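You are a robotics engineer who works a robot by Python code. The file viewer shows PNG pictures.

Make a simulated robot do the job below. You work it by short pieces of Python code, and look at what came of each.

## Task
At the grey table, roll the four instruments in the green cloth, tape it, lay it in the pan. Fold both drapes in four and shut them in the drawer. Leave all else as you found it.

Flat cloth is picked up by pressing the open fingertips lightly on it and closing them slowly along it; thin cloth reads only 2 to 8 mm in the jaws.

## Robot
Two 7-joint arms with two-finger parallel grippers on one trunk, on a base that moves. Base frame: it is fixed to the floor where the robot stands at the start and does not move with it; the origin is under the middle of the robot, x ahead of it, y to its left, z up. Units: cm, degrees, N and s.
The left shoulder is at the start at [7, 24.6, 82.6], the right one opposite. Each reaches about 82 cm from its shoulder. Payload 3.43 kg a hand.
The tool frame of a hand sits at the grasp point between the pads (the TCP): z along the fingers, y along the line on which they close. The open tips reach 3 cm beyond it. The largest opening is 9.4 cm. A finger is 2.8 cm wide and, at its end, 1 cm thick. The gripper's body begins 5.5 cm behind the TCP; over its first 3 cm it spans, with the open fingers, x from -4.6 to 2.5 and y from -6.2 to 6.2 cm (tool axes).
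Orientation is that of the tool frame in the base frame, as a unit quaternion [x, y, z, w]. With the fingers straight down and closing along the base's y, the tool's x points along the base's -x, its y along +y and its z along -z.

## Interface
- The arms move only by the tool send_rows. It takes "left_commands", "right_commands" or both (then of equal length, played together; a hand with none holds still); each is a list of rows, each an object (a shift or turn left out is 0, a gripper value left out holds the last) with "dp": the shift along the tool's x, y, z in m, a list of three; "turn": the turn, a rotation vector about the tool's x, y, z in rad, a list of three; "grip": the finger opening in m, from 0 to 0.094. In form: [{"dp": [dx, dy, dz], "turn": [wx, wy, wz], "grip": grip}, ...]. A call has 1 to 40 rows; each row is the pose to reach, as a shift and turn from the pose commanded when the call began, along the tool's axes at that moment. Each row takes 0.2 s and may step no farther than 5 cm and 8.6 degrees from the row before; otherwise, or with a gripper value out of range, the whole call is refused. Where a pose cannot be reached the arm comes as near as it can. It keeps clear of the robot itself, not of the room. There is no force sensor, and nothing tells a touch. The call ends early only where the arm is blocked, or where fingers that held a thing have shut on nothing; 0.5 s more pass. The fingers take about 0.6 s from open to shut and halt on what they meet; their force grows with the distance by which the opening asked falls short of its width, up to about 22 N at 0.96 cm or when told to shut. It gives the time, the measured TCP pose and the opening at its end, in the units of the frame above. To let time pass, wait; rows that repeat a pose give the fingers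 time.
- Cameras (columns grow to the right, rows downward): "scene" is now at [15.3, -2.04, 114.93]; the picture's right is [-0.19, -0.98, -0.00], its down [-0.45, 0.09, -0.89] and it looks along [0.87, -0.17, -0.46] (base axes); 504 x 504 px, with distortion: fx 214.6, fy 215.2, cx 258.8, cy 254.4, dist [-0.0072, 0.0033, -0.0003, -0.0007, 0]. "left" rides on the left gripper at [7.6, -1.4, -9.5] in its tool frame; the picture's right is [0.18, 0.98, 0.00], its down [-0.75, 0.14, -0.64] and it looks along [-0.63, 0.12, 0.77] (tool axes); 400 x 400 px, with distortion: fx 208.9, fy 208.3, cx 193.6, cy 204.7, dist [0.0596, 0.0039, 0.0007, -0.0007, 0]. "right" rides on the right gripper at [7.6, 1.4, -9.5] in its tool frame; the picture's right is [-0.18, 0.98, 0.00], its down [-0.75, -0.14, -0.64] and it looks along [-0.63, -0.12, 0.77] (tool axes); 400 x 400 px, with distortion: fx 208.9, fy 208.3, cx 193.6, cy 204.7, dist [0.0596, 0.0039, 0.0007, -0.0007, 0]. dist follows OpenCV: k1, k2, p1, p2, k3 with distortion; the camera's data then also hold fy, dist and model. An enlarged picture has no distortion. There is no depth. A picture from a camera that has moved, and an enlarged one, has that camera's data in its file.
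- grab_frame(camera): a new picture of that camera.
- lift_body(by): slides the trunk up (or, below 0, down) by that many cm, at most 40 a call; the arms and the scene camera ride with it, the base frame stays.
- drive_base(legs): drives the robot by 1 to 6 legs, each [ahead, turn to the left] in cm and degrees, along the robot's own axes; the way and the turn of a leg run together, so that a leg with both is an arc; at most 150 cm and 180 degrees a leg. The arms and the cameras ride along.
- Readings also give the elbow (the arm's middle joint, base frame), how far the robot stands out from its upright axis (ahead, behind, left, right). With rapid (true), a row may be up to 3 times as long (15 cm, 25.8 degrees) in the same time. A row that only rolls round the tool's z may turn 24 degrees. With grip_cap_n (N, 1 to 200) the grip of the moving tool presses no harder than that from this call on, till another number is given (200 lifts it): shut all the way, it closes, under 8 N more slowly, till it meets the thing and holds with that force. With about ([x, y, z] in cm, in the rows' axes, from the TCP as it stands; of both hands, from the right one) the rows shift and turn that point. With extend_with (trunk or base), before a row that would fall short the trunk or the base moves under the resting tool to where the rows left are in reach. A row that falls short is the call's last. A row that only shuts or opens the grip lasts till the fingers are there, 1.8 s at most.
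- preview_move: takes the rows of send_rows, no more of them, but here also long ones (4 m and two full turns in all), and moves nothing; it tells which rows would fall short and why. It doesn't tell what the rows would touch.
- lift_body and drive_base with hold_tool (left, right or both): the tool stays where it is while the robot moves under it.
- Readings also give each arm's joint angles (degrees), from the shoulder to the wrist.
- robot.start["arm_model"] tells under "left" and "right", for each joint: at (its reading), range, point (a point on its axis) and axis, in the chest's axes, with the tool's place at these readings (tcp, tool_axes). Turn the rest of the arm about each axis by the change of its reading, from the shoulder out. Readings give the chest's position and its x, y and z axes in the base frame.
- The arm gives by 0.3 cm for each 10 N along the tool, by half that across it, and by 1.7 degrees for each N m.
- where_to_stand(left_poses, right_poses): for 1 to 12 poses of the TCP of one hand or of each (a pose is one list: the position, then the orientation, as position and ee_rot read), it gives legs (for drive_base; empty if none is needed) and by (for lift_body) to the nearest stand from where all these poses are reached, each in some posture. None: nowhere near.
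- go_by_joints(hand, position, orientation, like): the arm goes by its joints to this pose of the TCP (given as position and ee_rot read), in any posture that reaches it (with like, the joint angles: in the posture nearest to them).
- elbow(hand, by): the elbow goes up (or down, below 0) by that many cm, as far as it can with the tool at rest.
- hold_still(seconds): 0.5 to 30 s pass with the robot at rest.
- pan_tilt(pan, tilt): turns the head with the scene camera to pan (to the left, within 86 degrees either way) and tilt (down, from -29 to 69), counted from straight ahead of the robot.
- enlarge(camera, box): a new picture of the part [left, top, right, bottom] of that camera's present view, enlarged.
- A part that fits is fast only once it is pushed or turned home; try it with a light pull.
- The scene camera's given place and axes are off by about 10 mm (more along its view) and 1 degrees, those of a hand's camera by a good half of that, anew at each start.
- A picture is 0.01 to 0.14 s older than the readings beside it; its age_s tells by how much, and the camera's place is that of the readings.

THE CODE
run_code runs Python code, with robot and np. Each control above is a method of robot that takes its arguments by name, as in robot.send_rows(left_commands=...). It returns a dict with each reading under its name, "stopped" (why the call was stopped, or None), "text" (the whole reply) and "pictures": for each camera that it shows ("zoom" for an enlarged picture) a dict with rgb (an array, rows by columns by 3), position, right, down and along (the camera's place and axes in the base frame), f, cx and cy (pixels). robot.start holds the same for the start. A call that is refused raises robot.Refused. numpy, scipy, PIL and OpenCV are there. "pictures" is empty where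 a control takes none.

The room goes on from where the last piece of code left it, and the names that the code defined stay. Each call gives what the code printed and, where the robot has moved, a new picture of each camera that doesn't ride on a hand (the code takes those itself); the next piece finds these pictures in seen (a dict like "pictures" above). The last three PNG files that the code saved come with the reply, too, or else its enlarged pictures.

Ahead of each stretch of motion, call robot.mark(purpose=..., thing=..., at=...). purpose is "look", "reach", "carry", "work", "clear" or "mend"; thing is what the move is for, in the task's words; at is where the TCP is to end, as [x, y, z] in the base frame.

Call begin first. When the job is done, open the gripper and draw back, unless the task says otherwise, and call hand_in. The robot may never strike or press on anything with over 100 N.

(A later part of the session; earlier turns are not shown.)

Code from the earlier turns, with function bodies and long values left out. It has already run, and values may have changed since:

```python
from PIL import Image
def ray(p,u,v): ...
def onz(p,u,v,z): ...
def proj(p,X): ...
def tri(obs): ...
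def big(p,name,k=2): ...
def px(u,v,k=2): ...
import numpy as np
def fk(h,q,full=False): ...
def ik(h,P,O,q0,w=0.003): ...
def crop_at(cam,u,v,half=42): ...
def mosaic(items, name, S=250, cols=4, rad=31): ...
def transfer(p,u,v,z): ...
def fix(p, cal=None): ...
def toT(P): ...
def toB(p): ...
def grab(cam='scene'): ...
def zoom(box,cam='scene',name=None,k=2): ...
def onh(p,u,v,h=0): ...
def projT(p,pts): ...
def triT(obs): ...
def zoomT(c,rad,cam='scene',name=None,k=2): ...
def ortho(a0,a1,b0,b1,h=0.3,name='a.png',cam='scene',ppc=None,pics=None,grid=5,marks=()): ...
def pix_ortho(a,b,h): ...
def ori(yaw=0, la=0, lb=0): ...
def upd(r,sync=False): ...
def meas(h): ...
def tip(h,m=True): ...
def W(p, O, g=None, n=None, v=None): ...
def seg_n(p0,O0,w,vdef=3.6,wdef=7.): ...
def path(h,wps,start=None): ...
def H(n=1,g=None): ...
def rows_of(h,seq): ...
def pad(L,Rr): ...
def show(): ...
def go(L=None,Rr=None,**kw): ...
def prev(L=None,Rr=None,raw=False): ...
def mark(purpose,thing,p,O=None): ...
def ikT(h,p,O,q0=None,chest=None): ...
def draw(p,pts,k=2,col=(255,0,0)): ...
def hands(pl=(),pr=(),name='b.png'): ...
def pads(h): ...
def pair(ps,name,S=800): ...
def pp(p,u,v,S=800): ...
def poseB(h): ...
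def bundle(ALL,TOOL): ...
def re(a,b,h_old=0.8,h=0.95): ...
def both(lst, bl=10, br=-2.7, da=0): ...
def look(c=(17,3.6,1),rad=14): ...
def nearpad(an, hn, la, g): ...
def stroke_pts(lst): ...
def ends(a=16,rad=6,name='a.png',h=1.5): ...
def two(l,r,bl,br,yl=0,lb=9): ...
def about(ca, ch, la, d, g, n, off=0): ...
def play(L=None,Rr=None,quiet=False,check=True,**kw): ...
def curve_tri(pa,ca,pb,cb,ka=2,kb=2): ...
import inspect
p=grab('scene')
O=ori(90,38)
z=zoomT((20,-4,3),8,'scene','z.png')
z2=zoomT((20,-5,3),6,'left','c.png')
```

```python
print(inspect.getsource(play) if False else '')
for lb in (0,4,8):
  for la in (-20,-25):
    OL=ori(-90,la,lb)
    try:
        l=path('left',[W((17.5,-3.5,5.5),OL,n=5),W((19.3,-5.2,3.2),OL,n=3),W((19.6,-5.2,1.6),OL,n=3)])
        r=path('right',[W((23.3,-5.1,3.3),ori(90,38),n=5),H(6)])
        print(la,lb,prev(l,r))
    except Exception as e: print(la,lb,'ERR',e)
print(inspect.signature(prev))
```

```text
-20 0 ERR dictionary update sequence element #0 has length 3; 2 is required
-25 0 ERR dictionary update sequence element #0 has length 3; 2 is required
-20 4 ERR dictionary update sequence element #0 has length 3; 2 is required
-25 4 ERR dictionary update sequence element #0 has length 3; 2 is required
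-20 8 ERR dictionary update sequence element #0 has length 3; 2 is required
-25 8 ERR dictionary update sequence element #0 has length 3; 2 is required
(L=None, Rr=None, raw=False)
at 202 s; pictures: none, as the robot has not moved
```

```python
for lb in (0,4,8):
  for la in (-20,-25):
    OL=ori(-90,la,lb)
    try:
        l=[W((17.5,-3.5,5.5),OL,n=5),W((19.3,-5.2,3.2),OL,n=3),W((19.6,-5.2,1.6),OL,n=3)]
        r=[W((23.3,-5.1,3.3),ori(90,38),n=5),H(6)]
        print(la,lb,prev(l,r))
    except Exception as e: print(la,lb,'ERR',e)
```

```text
11 rows: right hand would fall short: row 2, 3, 4, 5, 6, 7, 8, 9, 10, 11 (row 2: the arm is stretched; short by 0.4 cm and 0.0 degrees; the last pose is in reach with the trunk moved by -5.0 cm; with extend_with the robot looks for a place from which the rows are in reach)
-20 0 {'stopped': None, 'text': 'right hand would fall short: row 2, 3, 4, 5, 6, 7, 8, 9, 10, 11 (row 2: the arm is stretched; short by 0.4 cm and 0.0 degrees; the last pose is in reach with the trunk moved by -5.0 cm; with extend_with the robot looks for a place from which the rows are in reach)', 'right hand would fall short': 'row 2, 3, 4, 5, 6, 7, 8, 9, 10, 11 (row 2: the arm is stretched; short by 0.4 cm and 0.0 degrees; the last pose is in reach with the trunk moved by -5.0 cm; with extend_with the robot looks for a place from which the rows are in reach)', 'pictures': {}}
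11 rows: right hand would fall short: row 2, 3, 4, 5, 6, 7, 8, 9, 10, 11 (row 2: the arm is stretched; short by 0.4 cm and 0.0 degrees; the last pose is in reach with the trunk moved by -5.0 cm; with extend_with the robot looks for a place from which the rows are in reach)
-25 0 {'stopped': None, 'text': 'right hand would fall short: row 2, 3, 4, 5, 6, 7, 8, 9, 10, 11 (row 2: the arm is stretched; short by 0.4 cm and 0.0 degrees; the last pose is in reach with the trunk moved by -5.0 cm; with extend_with the robot looks for a place from which the rows are in reach)', 'right hand would fall short': 'row 2, 3, 4, 5, 6, 7, 8, 9, 10, 11 (row 2: the arm is stretched; short by 0.4 cm and 0.0 degrees; the last pose is in reach with the trunk moved by -5.0 cm; with extend_with the robot looks for a place from which the rows are in reach)', 'pictures': {}}
11 rows: right hand would fall short: row 2, 3, 4, 5, 6, 7, 8, 9, 10, 11 (row 2: the arm is stretched; short by 0.4 cm and 0.0 degrees; the last pose is in reach with the trunk moved by -5.0 cm; with extend_with the robot looks for a place from which the rows are in reach)
-20 4 {'stopped': None, 'text': 'right hand would fall short: row 2, 3, 4, 5, 6, 7, 8, 9, 10, 11 (row 2: the arm is stretched; short by 0.4 cm and 0.0 degrees; the last pose is in reach with the trunk moved by -5.0 cm; with extend_with the robot looks for a place from which the rows are in reach)', 'right hand would fall short': 'row 2, 3, 4, 5, 6, 7, 8, 9, 10, 11 (row 2: the arm is stretched; short by 0.4 cm and 0.0 degrees; the last pose is in reach with the trunk moved by -5.0 cm; with extend_with the robot looks for a place from which the rows are in reach)', 'pictures': {}}
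11 rows: right hand would fall short: row 2, 3, 4, 5, 6, 7, 8, 9, 10, 11 (row 2: the arm is stretched; short by 0.4 cm and 0.0 degrees; the last pose is in reach with the trunk moved by -5.0 cm; with extend_with the robot looks for a place from which the rows are in reach)
-25 4 {'stopped': None, 'text': 'right hand would fall short: row 2, 3, 4, 5, 6, 7, 8, 9, 10, 11 (row 2: the arm is stretched; short by 0.4 cm and 0.0 degrees; the last pose is in reach with the trunk moved by -5.0 cm; with extend_with the robot looks for a place from which the rows are in reach)', 'right hand would fall short': 'row 2, 3, 4, 5, 6, 7, 8, 9, 10, 11 (row 2: the arm is stretched; short by 0.4 cm and 0.0 degrees; the last pose is in reach with the trunk moved by -5.0 cm; with extend_with the robot looks for a place from which the rows are in reach)', 'pictures': {}}
11 rows: right hand would fall short: row 2, 3, 4, 5, 6, 7, 8, 9, 10, 11 (row 2: the arm is stretched; short by 0.4 cm and 0.0 degrees; the last pose is in reach with the trunk moved by -5.0 cm; with extend_with the robot looks for a place from which the rows are in reach)
-20 8 {'stopped': None, 'text': 'right hand would fall short: row 2, 3, 4, 5, 6, 7, 8, 9, 10, 11 (row 2: the arm is stretched; short by 0.4 cm and 0.0 degrees; the last pose is in reach with the trunk moved by -5.0 cm; with extend_with the robot looks for a place from which the rows are in reach)', 'right hand would fall short': 'row 2, 3, 4, 5, 6, 7, 8, 9, 10, 11 (row 2: the arm is stretched; short by 0.4 cm and 0.0 degrees; the last pose is in reach with the trunk moved by -5.0 cm; with extend_with the robot looks for a place from which the rows are in reach)', 'pictures': {}}
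11 rows: right hand would fall short: row 2, 3, 4, 5, 6, 7, 8, 9, 10, 11 (row 2: the arm is stretched; short by 0.4 cm and 0.0 degrees; the last pose is in reach with the trunk moved by -5.0 cm; with extend_with the robot looks for a place from which the rows are in reach)
-25 8 {'stopped': None, 'text': 'right hand would fall short: row 2, 3, 4, 5, 6, 7, 8, 9, 10, 11 (row 2: the arm is stretched; short by 0.4 cm and 0.0 degrees; the last pose is in reach with the trunk moved by -5.0 cm; with extend_with the robot looks for a place from which the rows are in reach)', 'right hand would fall short': 'row 2, 3, 4, 5, 6, 7, 8, 9, 10, 11 (row 2: the arm is stretched; short by 0.4 cm and 0.0 degrees; the last pose is in reach with the trunk moved by -5.0 cm; with extend_with the robot looks for a place from which the rows are in reach)', 'pictures': {}}
at 202 s; pictures: scene
```

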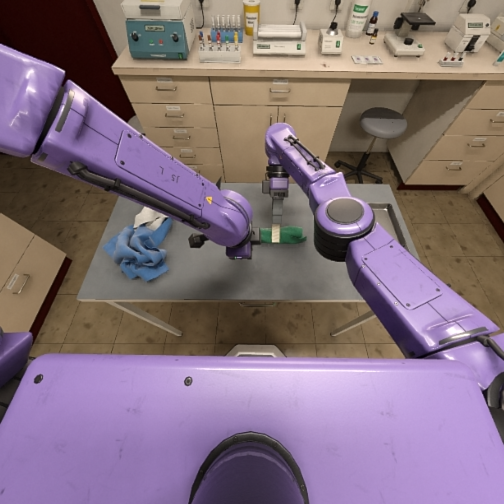

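```python
OL=ori(-90,-25,0); OR=ori(90,34)
l=[W((17.3,-3.5,5.3),OL,n=5),W((19.4,-5.2,3.2),OL,n=3),W((19.7,-5.2,1.9),OL,n=4)]
r=[W((23.0,-5.1,3.6),OR,n=5),H(7)]
mark('work','tape on the roll',(19.7,-5.2,1.9),OL)
go(l,r)
pl,pr=hands(name='b.png')
z=zoomT((21,-5,2),6,'right','z.png')
z2=zoomT((21,-5,2),6,'left','c.png')
```

```text
L tip [19.66 -5.21  1.95] err [-0.04 -0.01  0.05] rot 0.3 grip 0.0 q [122.3, -11.8, 43.8, 96.8, -73.7, -49.2, 27.9] el [ 3. 17. 45.]
R tip [23.01 -5.21  3.73] err [ 0.01 -0.11  0.13] rot 0.5 grip 0.15 q [84.2, -2.0, 75.5, 31.4, -12.1, -135.9, -6.1] el [  6. -20.  29.]
t 204.7 chest [-29.28   1.27  32.37]
at 205 s; pictures: scene, b.png, z.png, c.png
```

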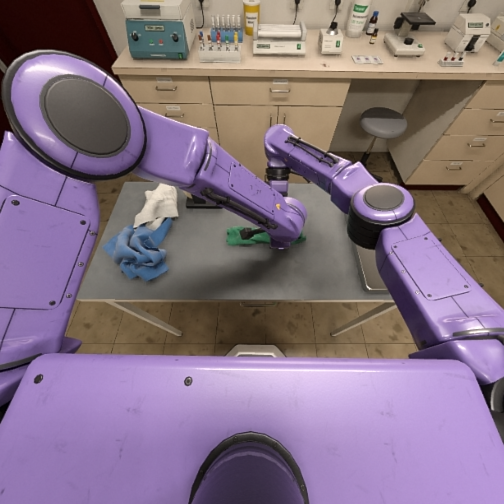

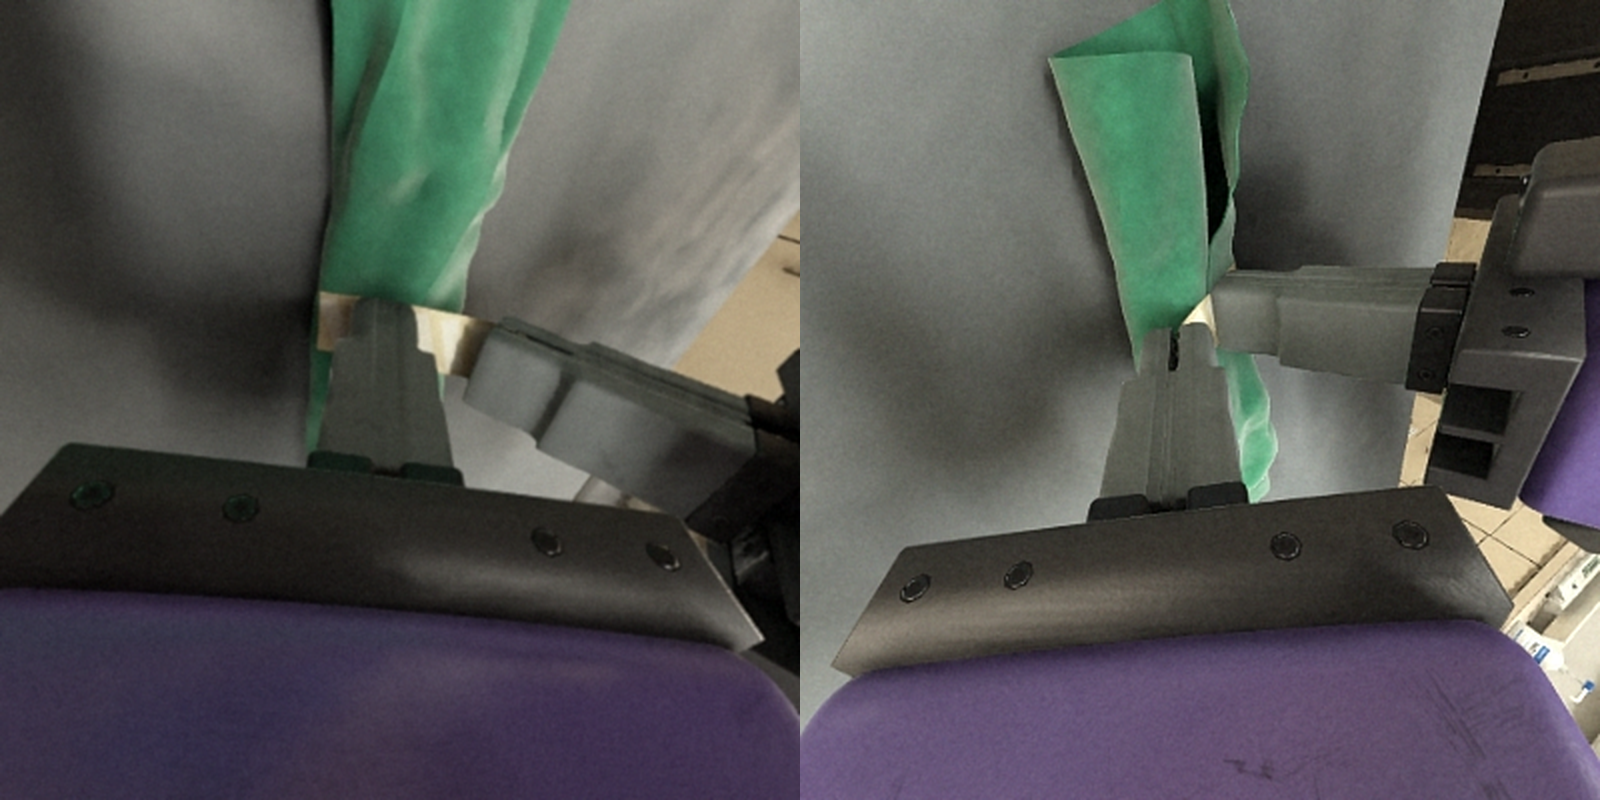

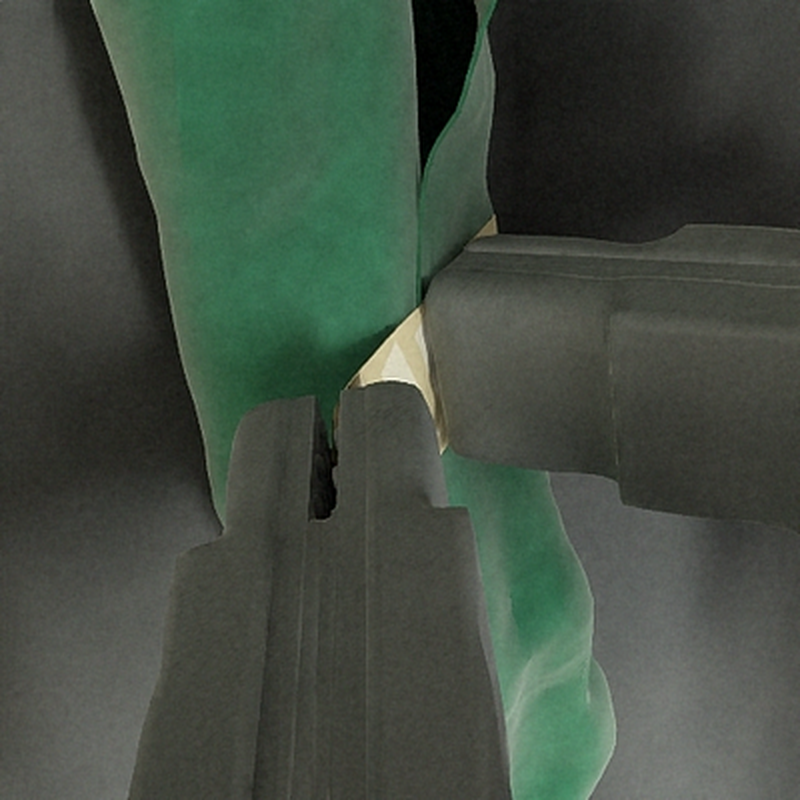

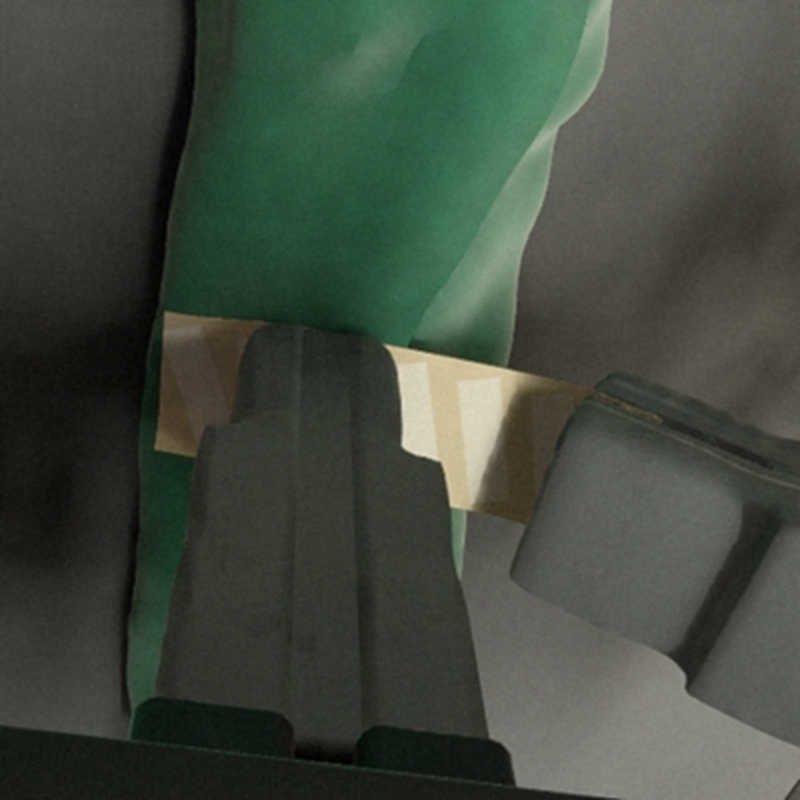

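```python
go([W((19.7,-5.2,1.1),OL,n=4),H(1)],[W((22.9,-5.1,3.1),OR,n=4),H(1)])
z=zoomT((21,-5,2),6,'right','z.png')
z2=zoomT((21,-5,2),6,'left','c.png')
```

```text
L tip [19.64 -5.25  1.28] err [-0.06 -0.05  0.18] rot 0.2 grip 0.0 q [121.6, -12.6, 43.1, 96.3, -74.5, -48.5, 28.5] el [ 3. 17. 45.]
R tip [22.89 -5.25  3.21] err [-0.01 -0.15  0.11] rot 0.5 grip 0.15 q [83.7, -2.0, 75.3, 31.3, -12.8, -135.0, -6.9] el [  6. -20.  28.]
t 206.0 chest [-29.33   1.27  32.38]
at 206 s; pictures: scene, z.png, c.png
```

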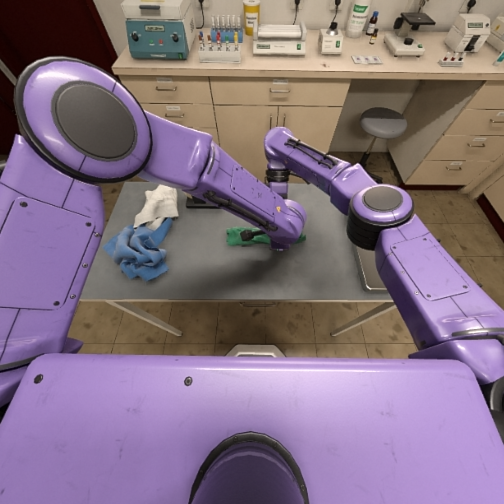

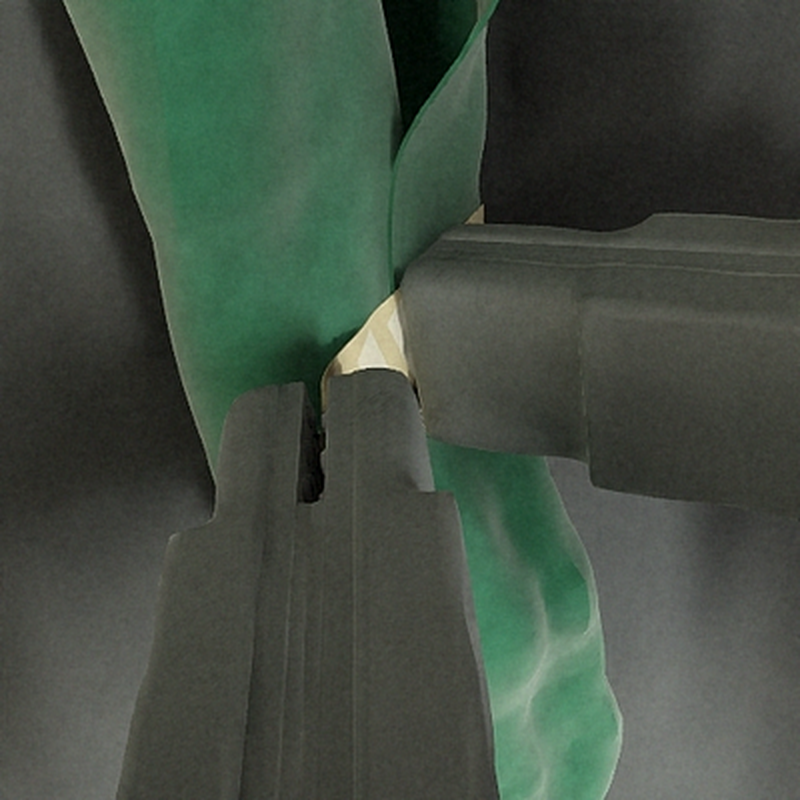

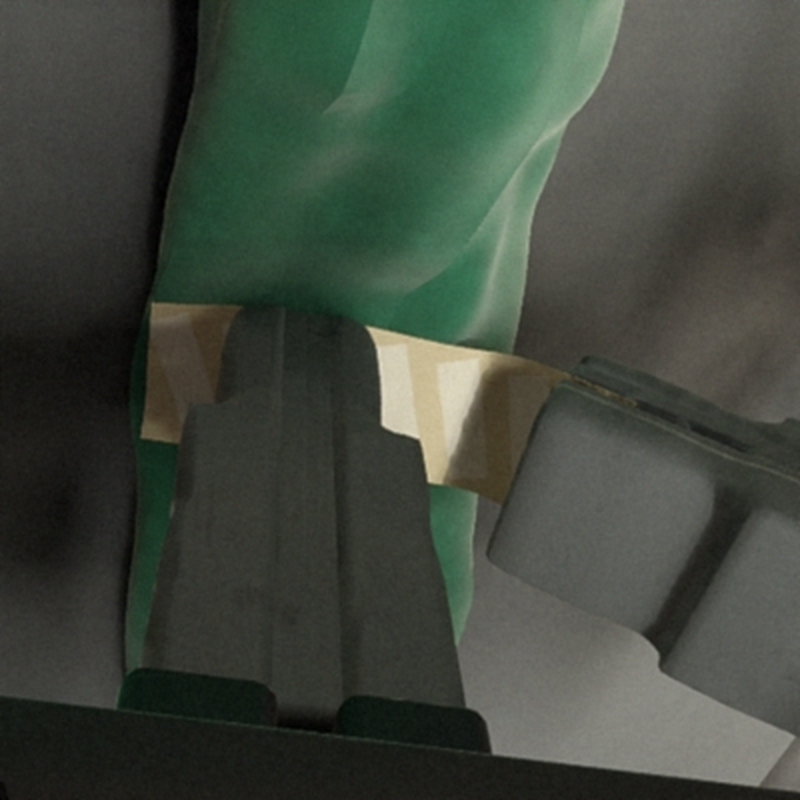

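```python
mark('clear','tape',(24.2,-5.1,5.4),ori(90,28))
go([W((19.7,-5.2,0.9),OL,n=2),H(7)],[H(2),H(3,g=1.6),W((24.2,-5.1,5.4),ori(90,28),n=4)])
z=zoomT((21,-5,2),6,'right','z.png')
z2=zoomT((21,-5,2),6,'left','c.png')
```

```text
L tip [19.63 -5.27  0.96] err [-0.07 -0.07  0.06] rot 0.3 grip 0.0 q [121.2, -12.8, 42.9, 96.1, -74.8, -48.3, 28.7] el [ 3. 17. 45.]
R tip [24.19 -5.24  5.57] err [-0.01 -0.14  0.17] rot 0.2 grip 1.56 q [88.4, 3.0, 75.5, 41.4, -18.2, -127.3, -7.8] el [  6. -23.  31.]
t 208.7 chest [-29.29   1.26  32.37]
at 209 s; pictures: scene, z.png, c.png
```

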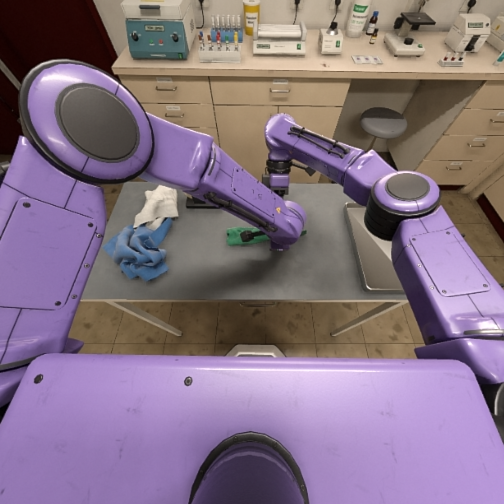

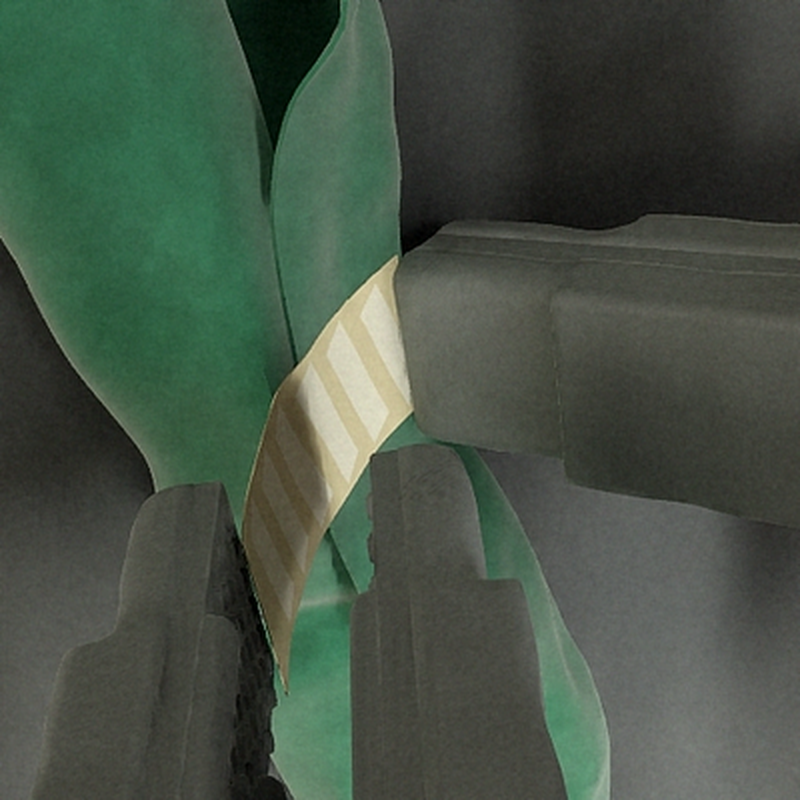

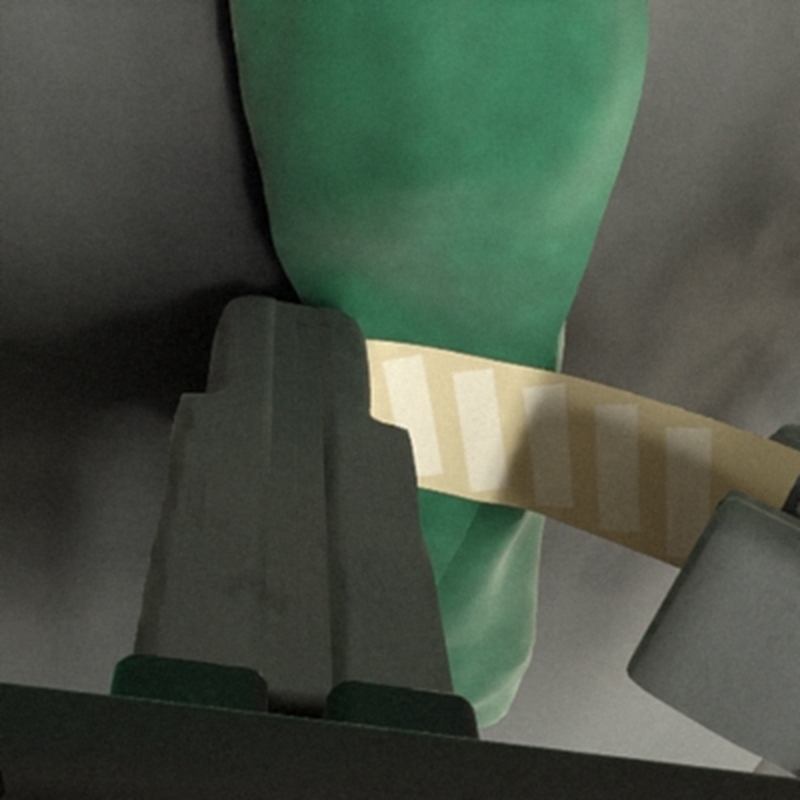

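```python
pl,pr=hands(name='b.png')
z=zoomT((21,-3,2),16,'scene','z.png')
z2=zoomT((24,-5,5),4,'left','c.png')
```

```text
at 209 s; pictures: b.png, z.png, c.png
```

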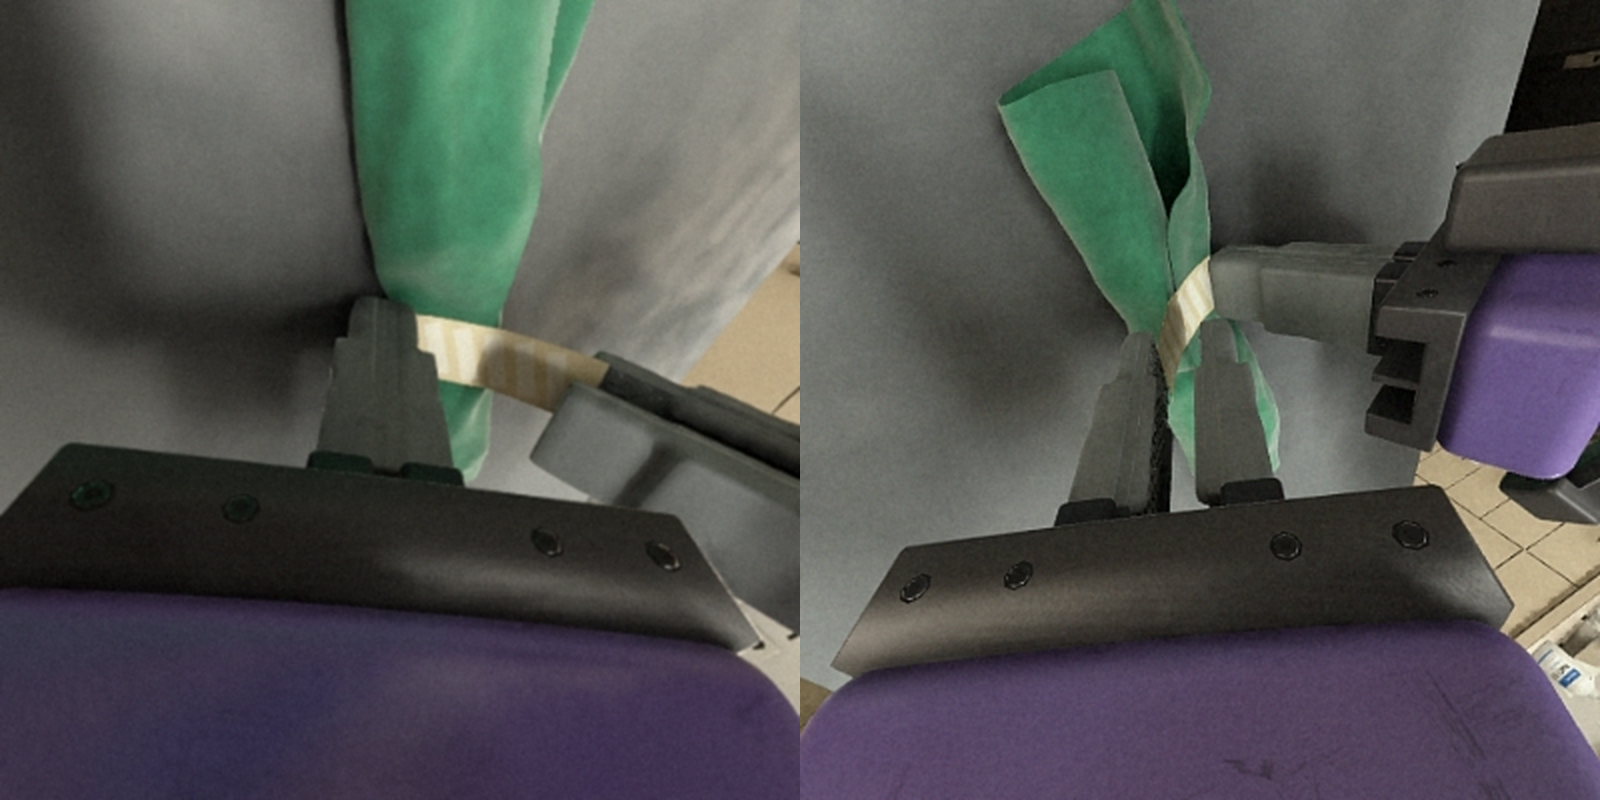

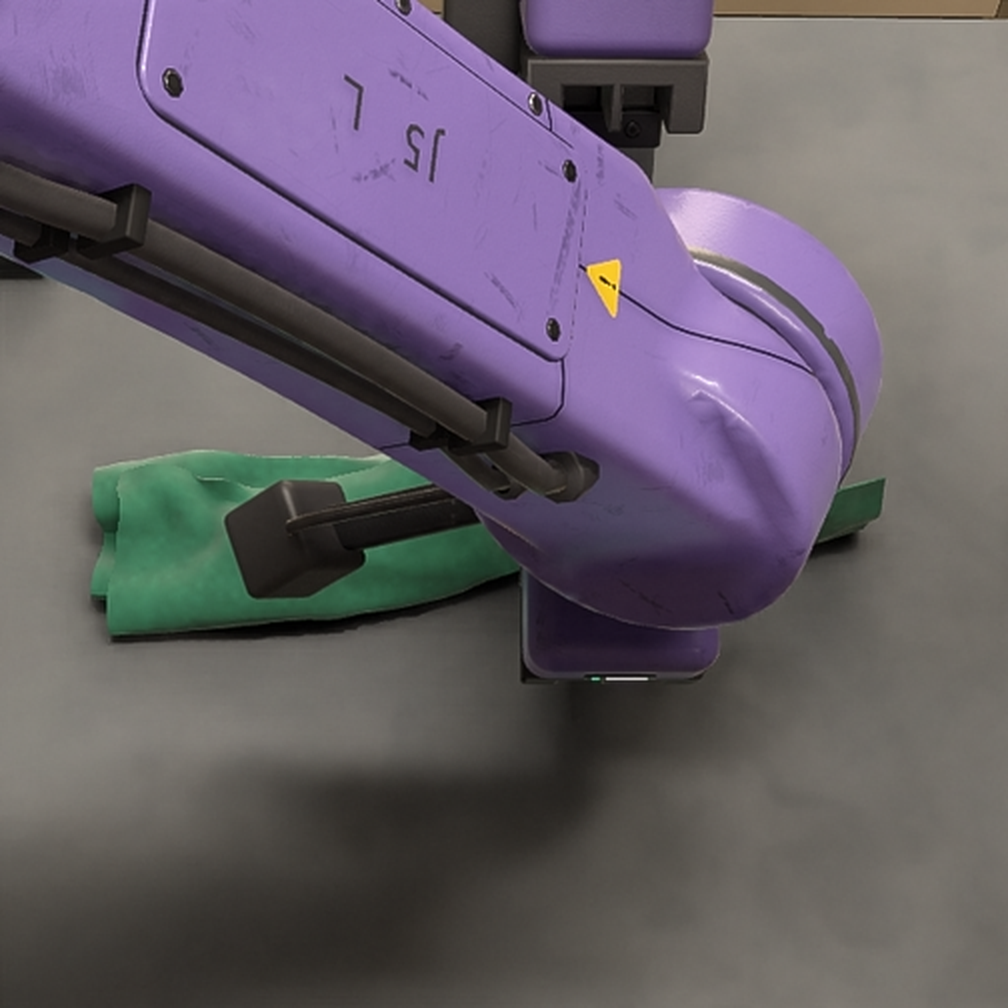

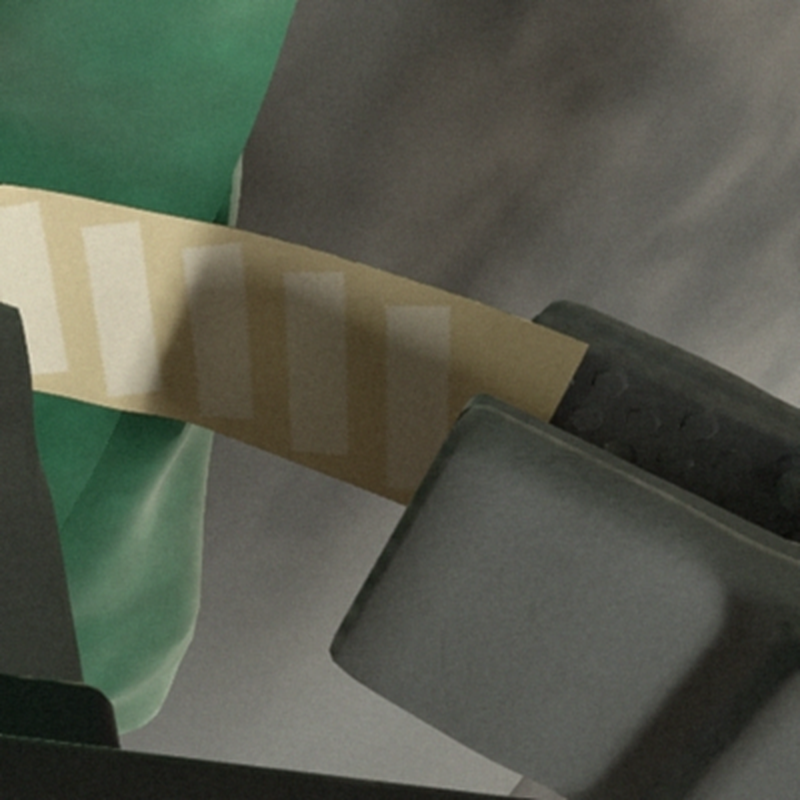

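```python
zr=zoomT((22,-5,2.5),5,'right','z.png')
zl=zoomT((22,-5,2.5),5,'left','c.png')
for n,p in (('L',zl),('R',zr)):
    print(n,np.round(toT(p['position']),1))
print(pads('right')); print(pads('left'))
```

```text
L [13.1  2.  12.2]
R [ 28.8 -13.6  18. ]
[array([24.88, -3.84,  5.2 ]), array([23.5 , -3.84,  5.93]), array([24.89, -6.64,  5.21]), array([23.51, -6.64,  5.94])]
[array([19.64, -6.67,  0.96]), array([19.64, -6.67,  0.96]), array([19.63, -3.87,  0.95]), array([19.63, -3.87,  0.95])]
at 209 s; pictures: z.png, c.png
```

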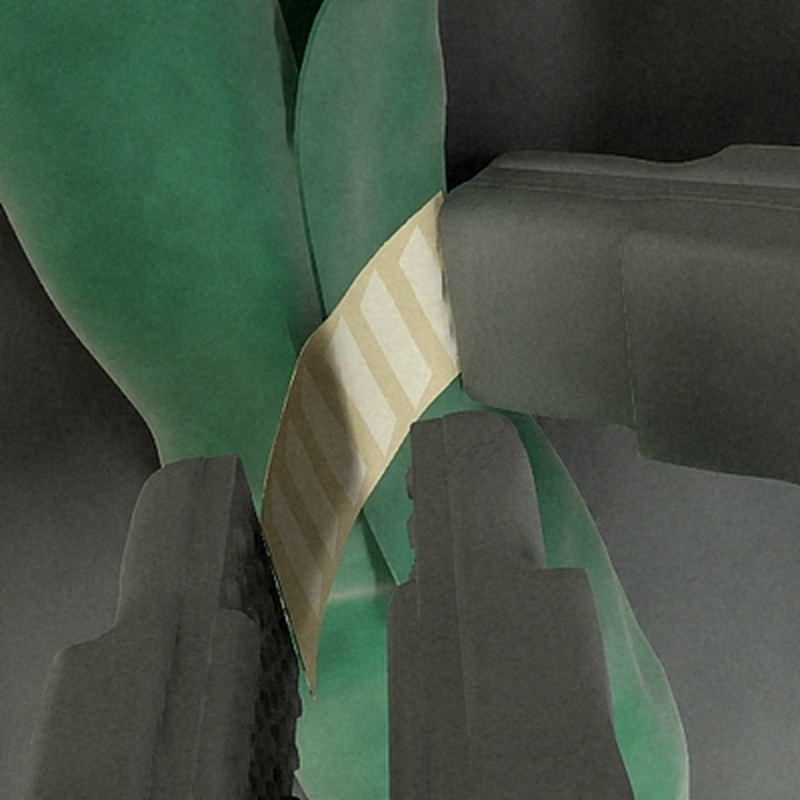

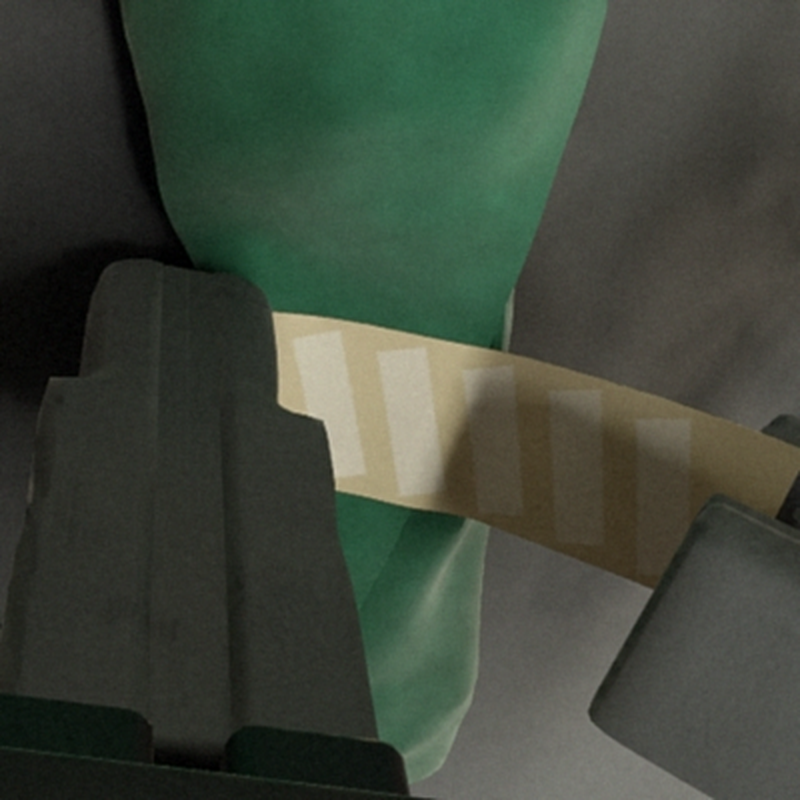

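```python
def t2(l,r): 
    x=triT([(zl,*px(*l)),(zr,*px(*r))]); return np.round(x[0],2),x[1]
for nm,l,r in [('S4-n',(398,495),(377,268)),('S4-f',(445,490),(362,305)),('S4+n',(378,352),(432,378)),('S4+f',(426,348),(418,410)),
  ('S3-n',(475,512),(340,316)),('S3+n',(463,370),(396,422)),('S3+f',(513,366),(387,456)),('S5-f',(366,474),(399,262)),('S2+f',(603,390),(360,505)),('S1+f',(690,418),(335,560))]:
    print(nm,t2(l,r))
# roll outline on planes
for nm,p,pts in (('L',zl,[(125,30),(160,190),(195,262),(603,30),(515,290),(485,540),(470,700),(370,590),(410,515)]),('R',zr,[(0,195),(130,390),(160,460),(443,30),(443,190),(300,150),(325,315),(365,515),(398,583),(540,425),(688,760)])):
    for u,v in pts: print(nm,(u,v),[np.round(onh(p,*px(u,v),h),1)[:2] for h in (0.5,1.5,2.5)])
```

```text
S4-n (array([22.17, -6.58,  2.67]), [0.21, 0.21])
S4-f (array([22.59, -6.35,  2.98]), [0.24, 0.24])
S4+n (array([21.48, -4.69,  2.17]), [0.22, 0.22])
S4+f (array([21.9 , -4.49,  2.47]), [0.24, 0.24])
S3-n (array([22.98, -6.5 ,  3.28]), [0.2, 0.2])
S3+n (array([22.34, -4.64,  2.76]), [0.22, 0.22])
S3+f (array([22.71, -4.42,  3.1 ]), [0.26, 0.26])
S5-f (array([21.76, -6.41,  2.39]), [0.23, 0.23])
S2+f (array([23.48, -4.37,  3.82]), [0.28, 0.28])
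S1+f (array([24.19, -4.31,  4.56]), [0.26, 0.26])
L (125, 30) [array([18.5, -1.5]), array([18. , -1.2]), array([17.6, -0.9])]
L (160, 190) [array([19.2, -3.3]), array([18.7, -2.8]), array([18.2, -2.4])]
L (195, 262) [array([19.8, -4.2]), array([19.3, -3.6]), array([18.7, -3.1])]
L (603, 30) [array([24.9, -1.2]), array([23.9, -0.9]), array([22.9, -0.6])]
L (515, 290) [array([25.2, -4.7]), array([24.1, -4.2]), array([23.1, -3.6])]
L (485, 540) [array([26.8, -9.7]), array([25.6, -8.7]), array([24.4, -7.7])]
L (470, 700) [array([ 28.4, -14.2]), array([ 27.1, -12.8]), array([ 25.8, -11.4])]
L (370, 590) [array([ 24.6, -10.4]), array([23.6, -9.4]), array([22.6, -8.3])]
L (410, 515) [array([24.8, -8.8]), array([23.8, -7.9]), array([22.8, -7. ])]
R (0, 195) [array([25.5, -8.3]), array([25.7, -8.6]), array([25.9, -8.9])]
R (130, 390) [array([24.8, -5.5]), array([25., -6.]), array([25.2, -6.4])]
R (160, 460) [array([24.7, -4.4]), array([24.9, -4.9]), array([25.1, -5.5])]
R (443, 30) [array([19.6, -8.3]), array([20.1, -8.6]), array([20.6, -8.9])]
R (443, 190) [array([19.9, -6.4]), array([20.4, -6.8]), array([20.9, -7.2])]
R (300, 150) [array([21.8, -7.6]), array([22.2, -7.9]), array([22.6, -8.3])]
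R (325, 315) [array([21.9, -5.4]), array([22.3, -5.9]), array([22.7, -6.4])]
R (365, 515) [array([22. , -2.3]), array([22.4, -3. ]), array([22.8, -3.6])]
R (398, 583) [array([21.7, -1. ]), array([22.1, -1.7]), array([22.5, -2.4])]
R (540, 425) [array([18.9, -2.5]), array([19.5, -3.1]), array([20.1, -3.8])]
R (688, 760) [array([16.7,  5.6]), array([17.4,  4.5]), array([18.1,  3.4])]
at 209 s; pictures: none, as the robot has not moved
```

```python
OL=ori(-90,-35,0); OR=ori(90,28)
mark('work','tape on the roll',(23.1,-5.4,1.9),OL)
l=[W((19.4,-5.3,3.0),ori(-90,-29,0),n=3),W((22.1,-5.4,3.8),OL,n=4),W((22.9,-5.4,2.7),OL,n=2),W((23.1,-5.4,1.9),OL,n=3),H(2)]
r=[W((24.8,-5.2,4.5),OR,n=3),W((25.2,-5.2,3.3),OR,n=3),H(8)]
go(l,r)
zr=zoomT((23,-5,2.5),5,'right','z.png')
zl=zoomT((23,-5,2.5),5,'left','c.png')
pl,pr=hands(name='b.png')
```

```text
L tip [23.04 -5.43  2.36] err [-0.06 -0.03  0.46] rot 0.4 grip 0.0 q [118.6, -11.6, 44.0, 95.3, -89.1, -54.6, 40.5] el [ 4. 18. 44.]
R tip [25.13 -5.3   3.46] err [-0.07 -0.1   0.16] rot 0.2 grip 1.56 q [85.1, -2.0, 75.1, 31.0, -19.5, -128.2, -12.5] el [  6. -20.  29.]
t 212.0 chest [-29.39   1.29  32.35]
at 212 s; pictures: scene, z.png, c.png, b.png
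```

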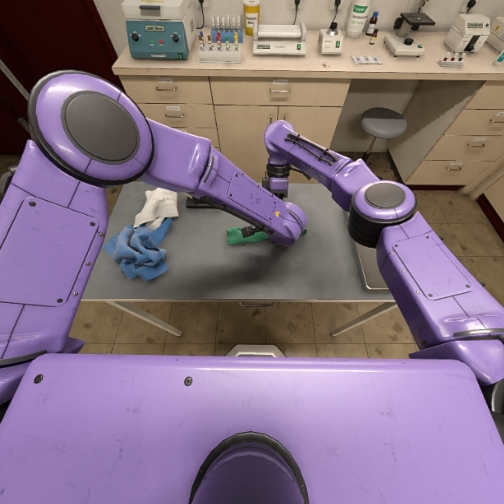

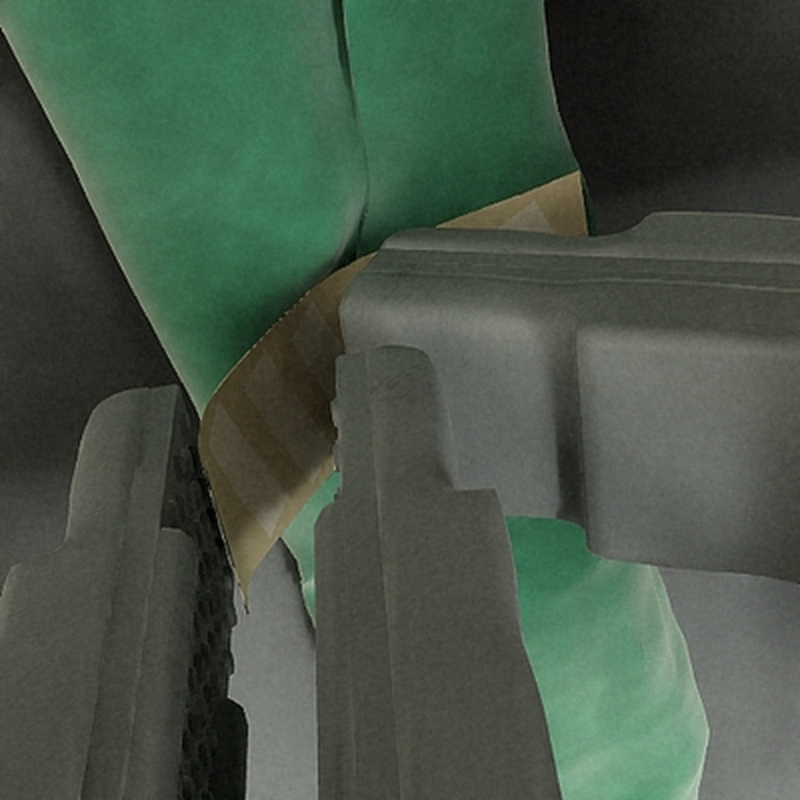

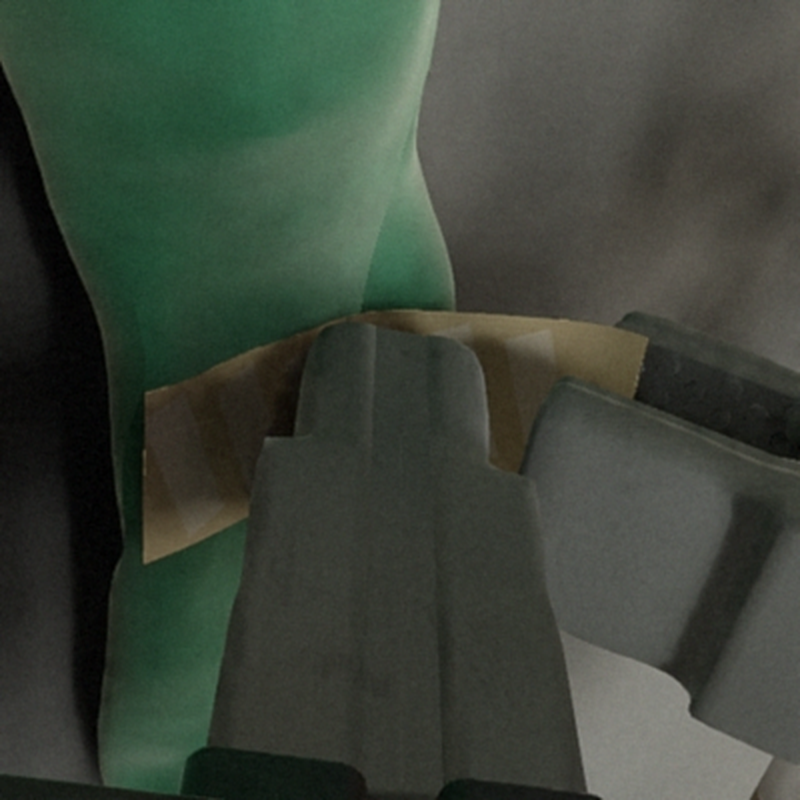

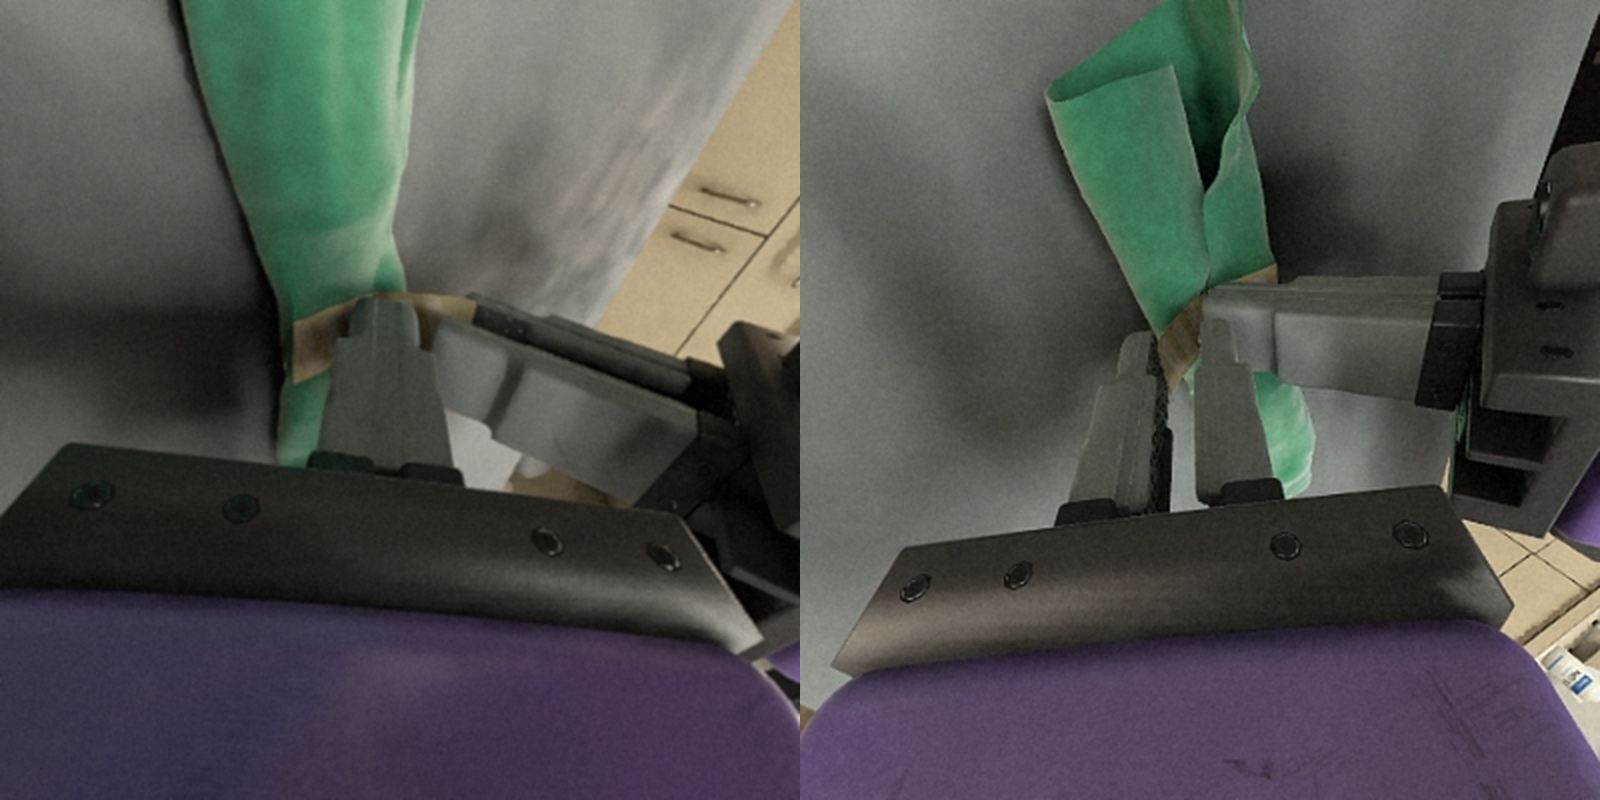

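```python
OR=ori(90,20)
mark('clear','tape',(26.9,-5.2,2.9),OR)
go(None,[W((26.9,-5.2,2.9),OR,n=6)])
zr=zoomT((24,-5,2),5,'right','z.png')
zl=zoomT((24,-5,2),5,'left','c.png')
pl,pr=hands(name='b.png')
```

```text
L tip [23.08 -5.43  2.24] err [-0.02 -0.03  0.34] rot 0.6 grip 0.0 q [118.5, -11.6, 43.9, 95.2, -89.2, -54.6, 40.5] el [ 4. 18. 44.]
R tip [26.91 -5.32  3.03] err [ 0.01 -0.12  0.13] rot 0.6 grip 1.56 q [87.6, 2.4, 73.8, 40.5, -29.4, -115.4, -16.1] el [  6. -22.  30.]
t 213.8 chest [-29.35   1.29  32.35]
at 214 s; pictures: scene, z.png, c.png, b.png
```

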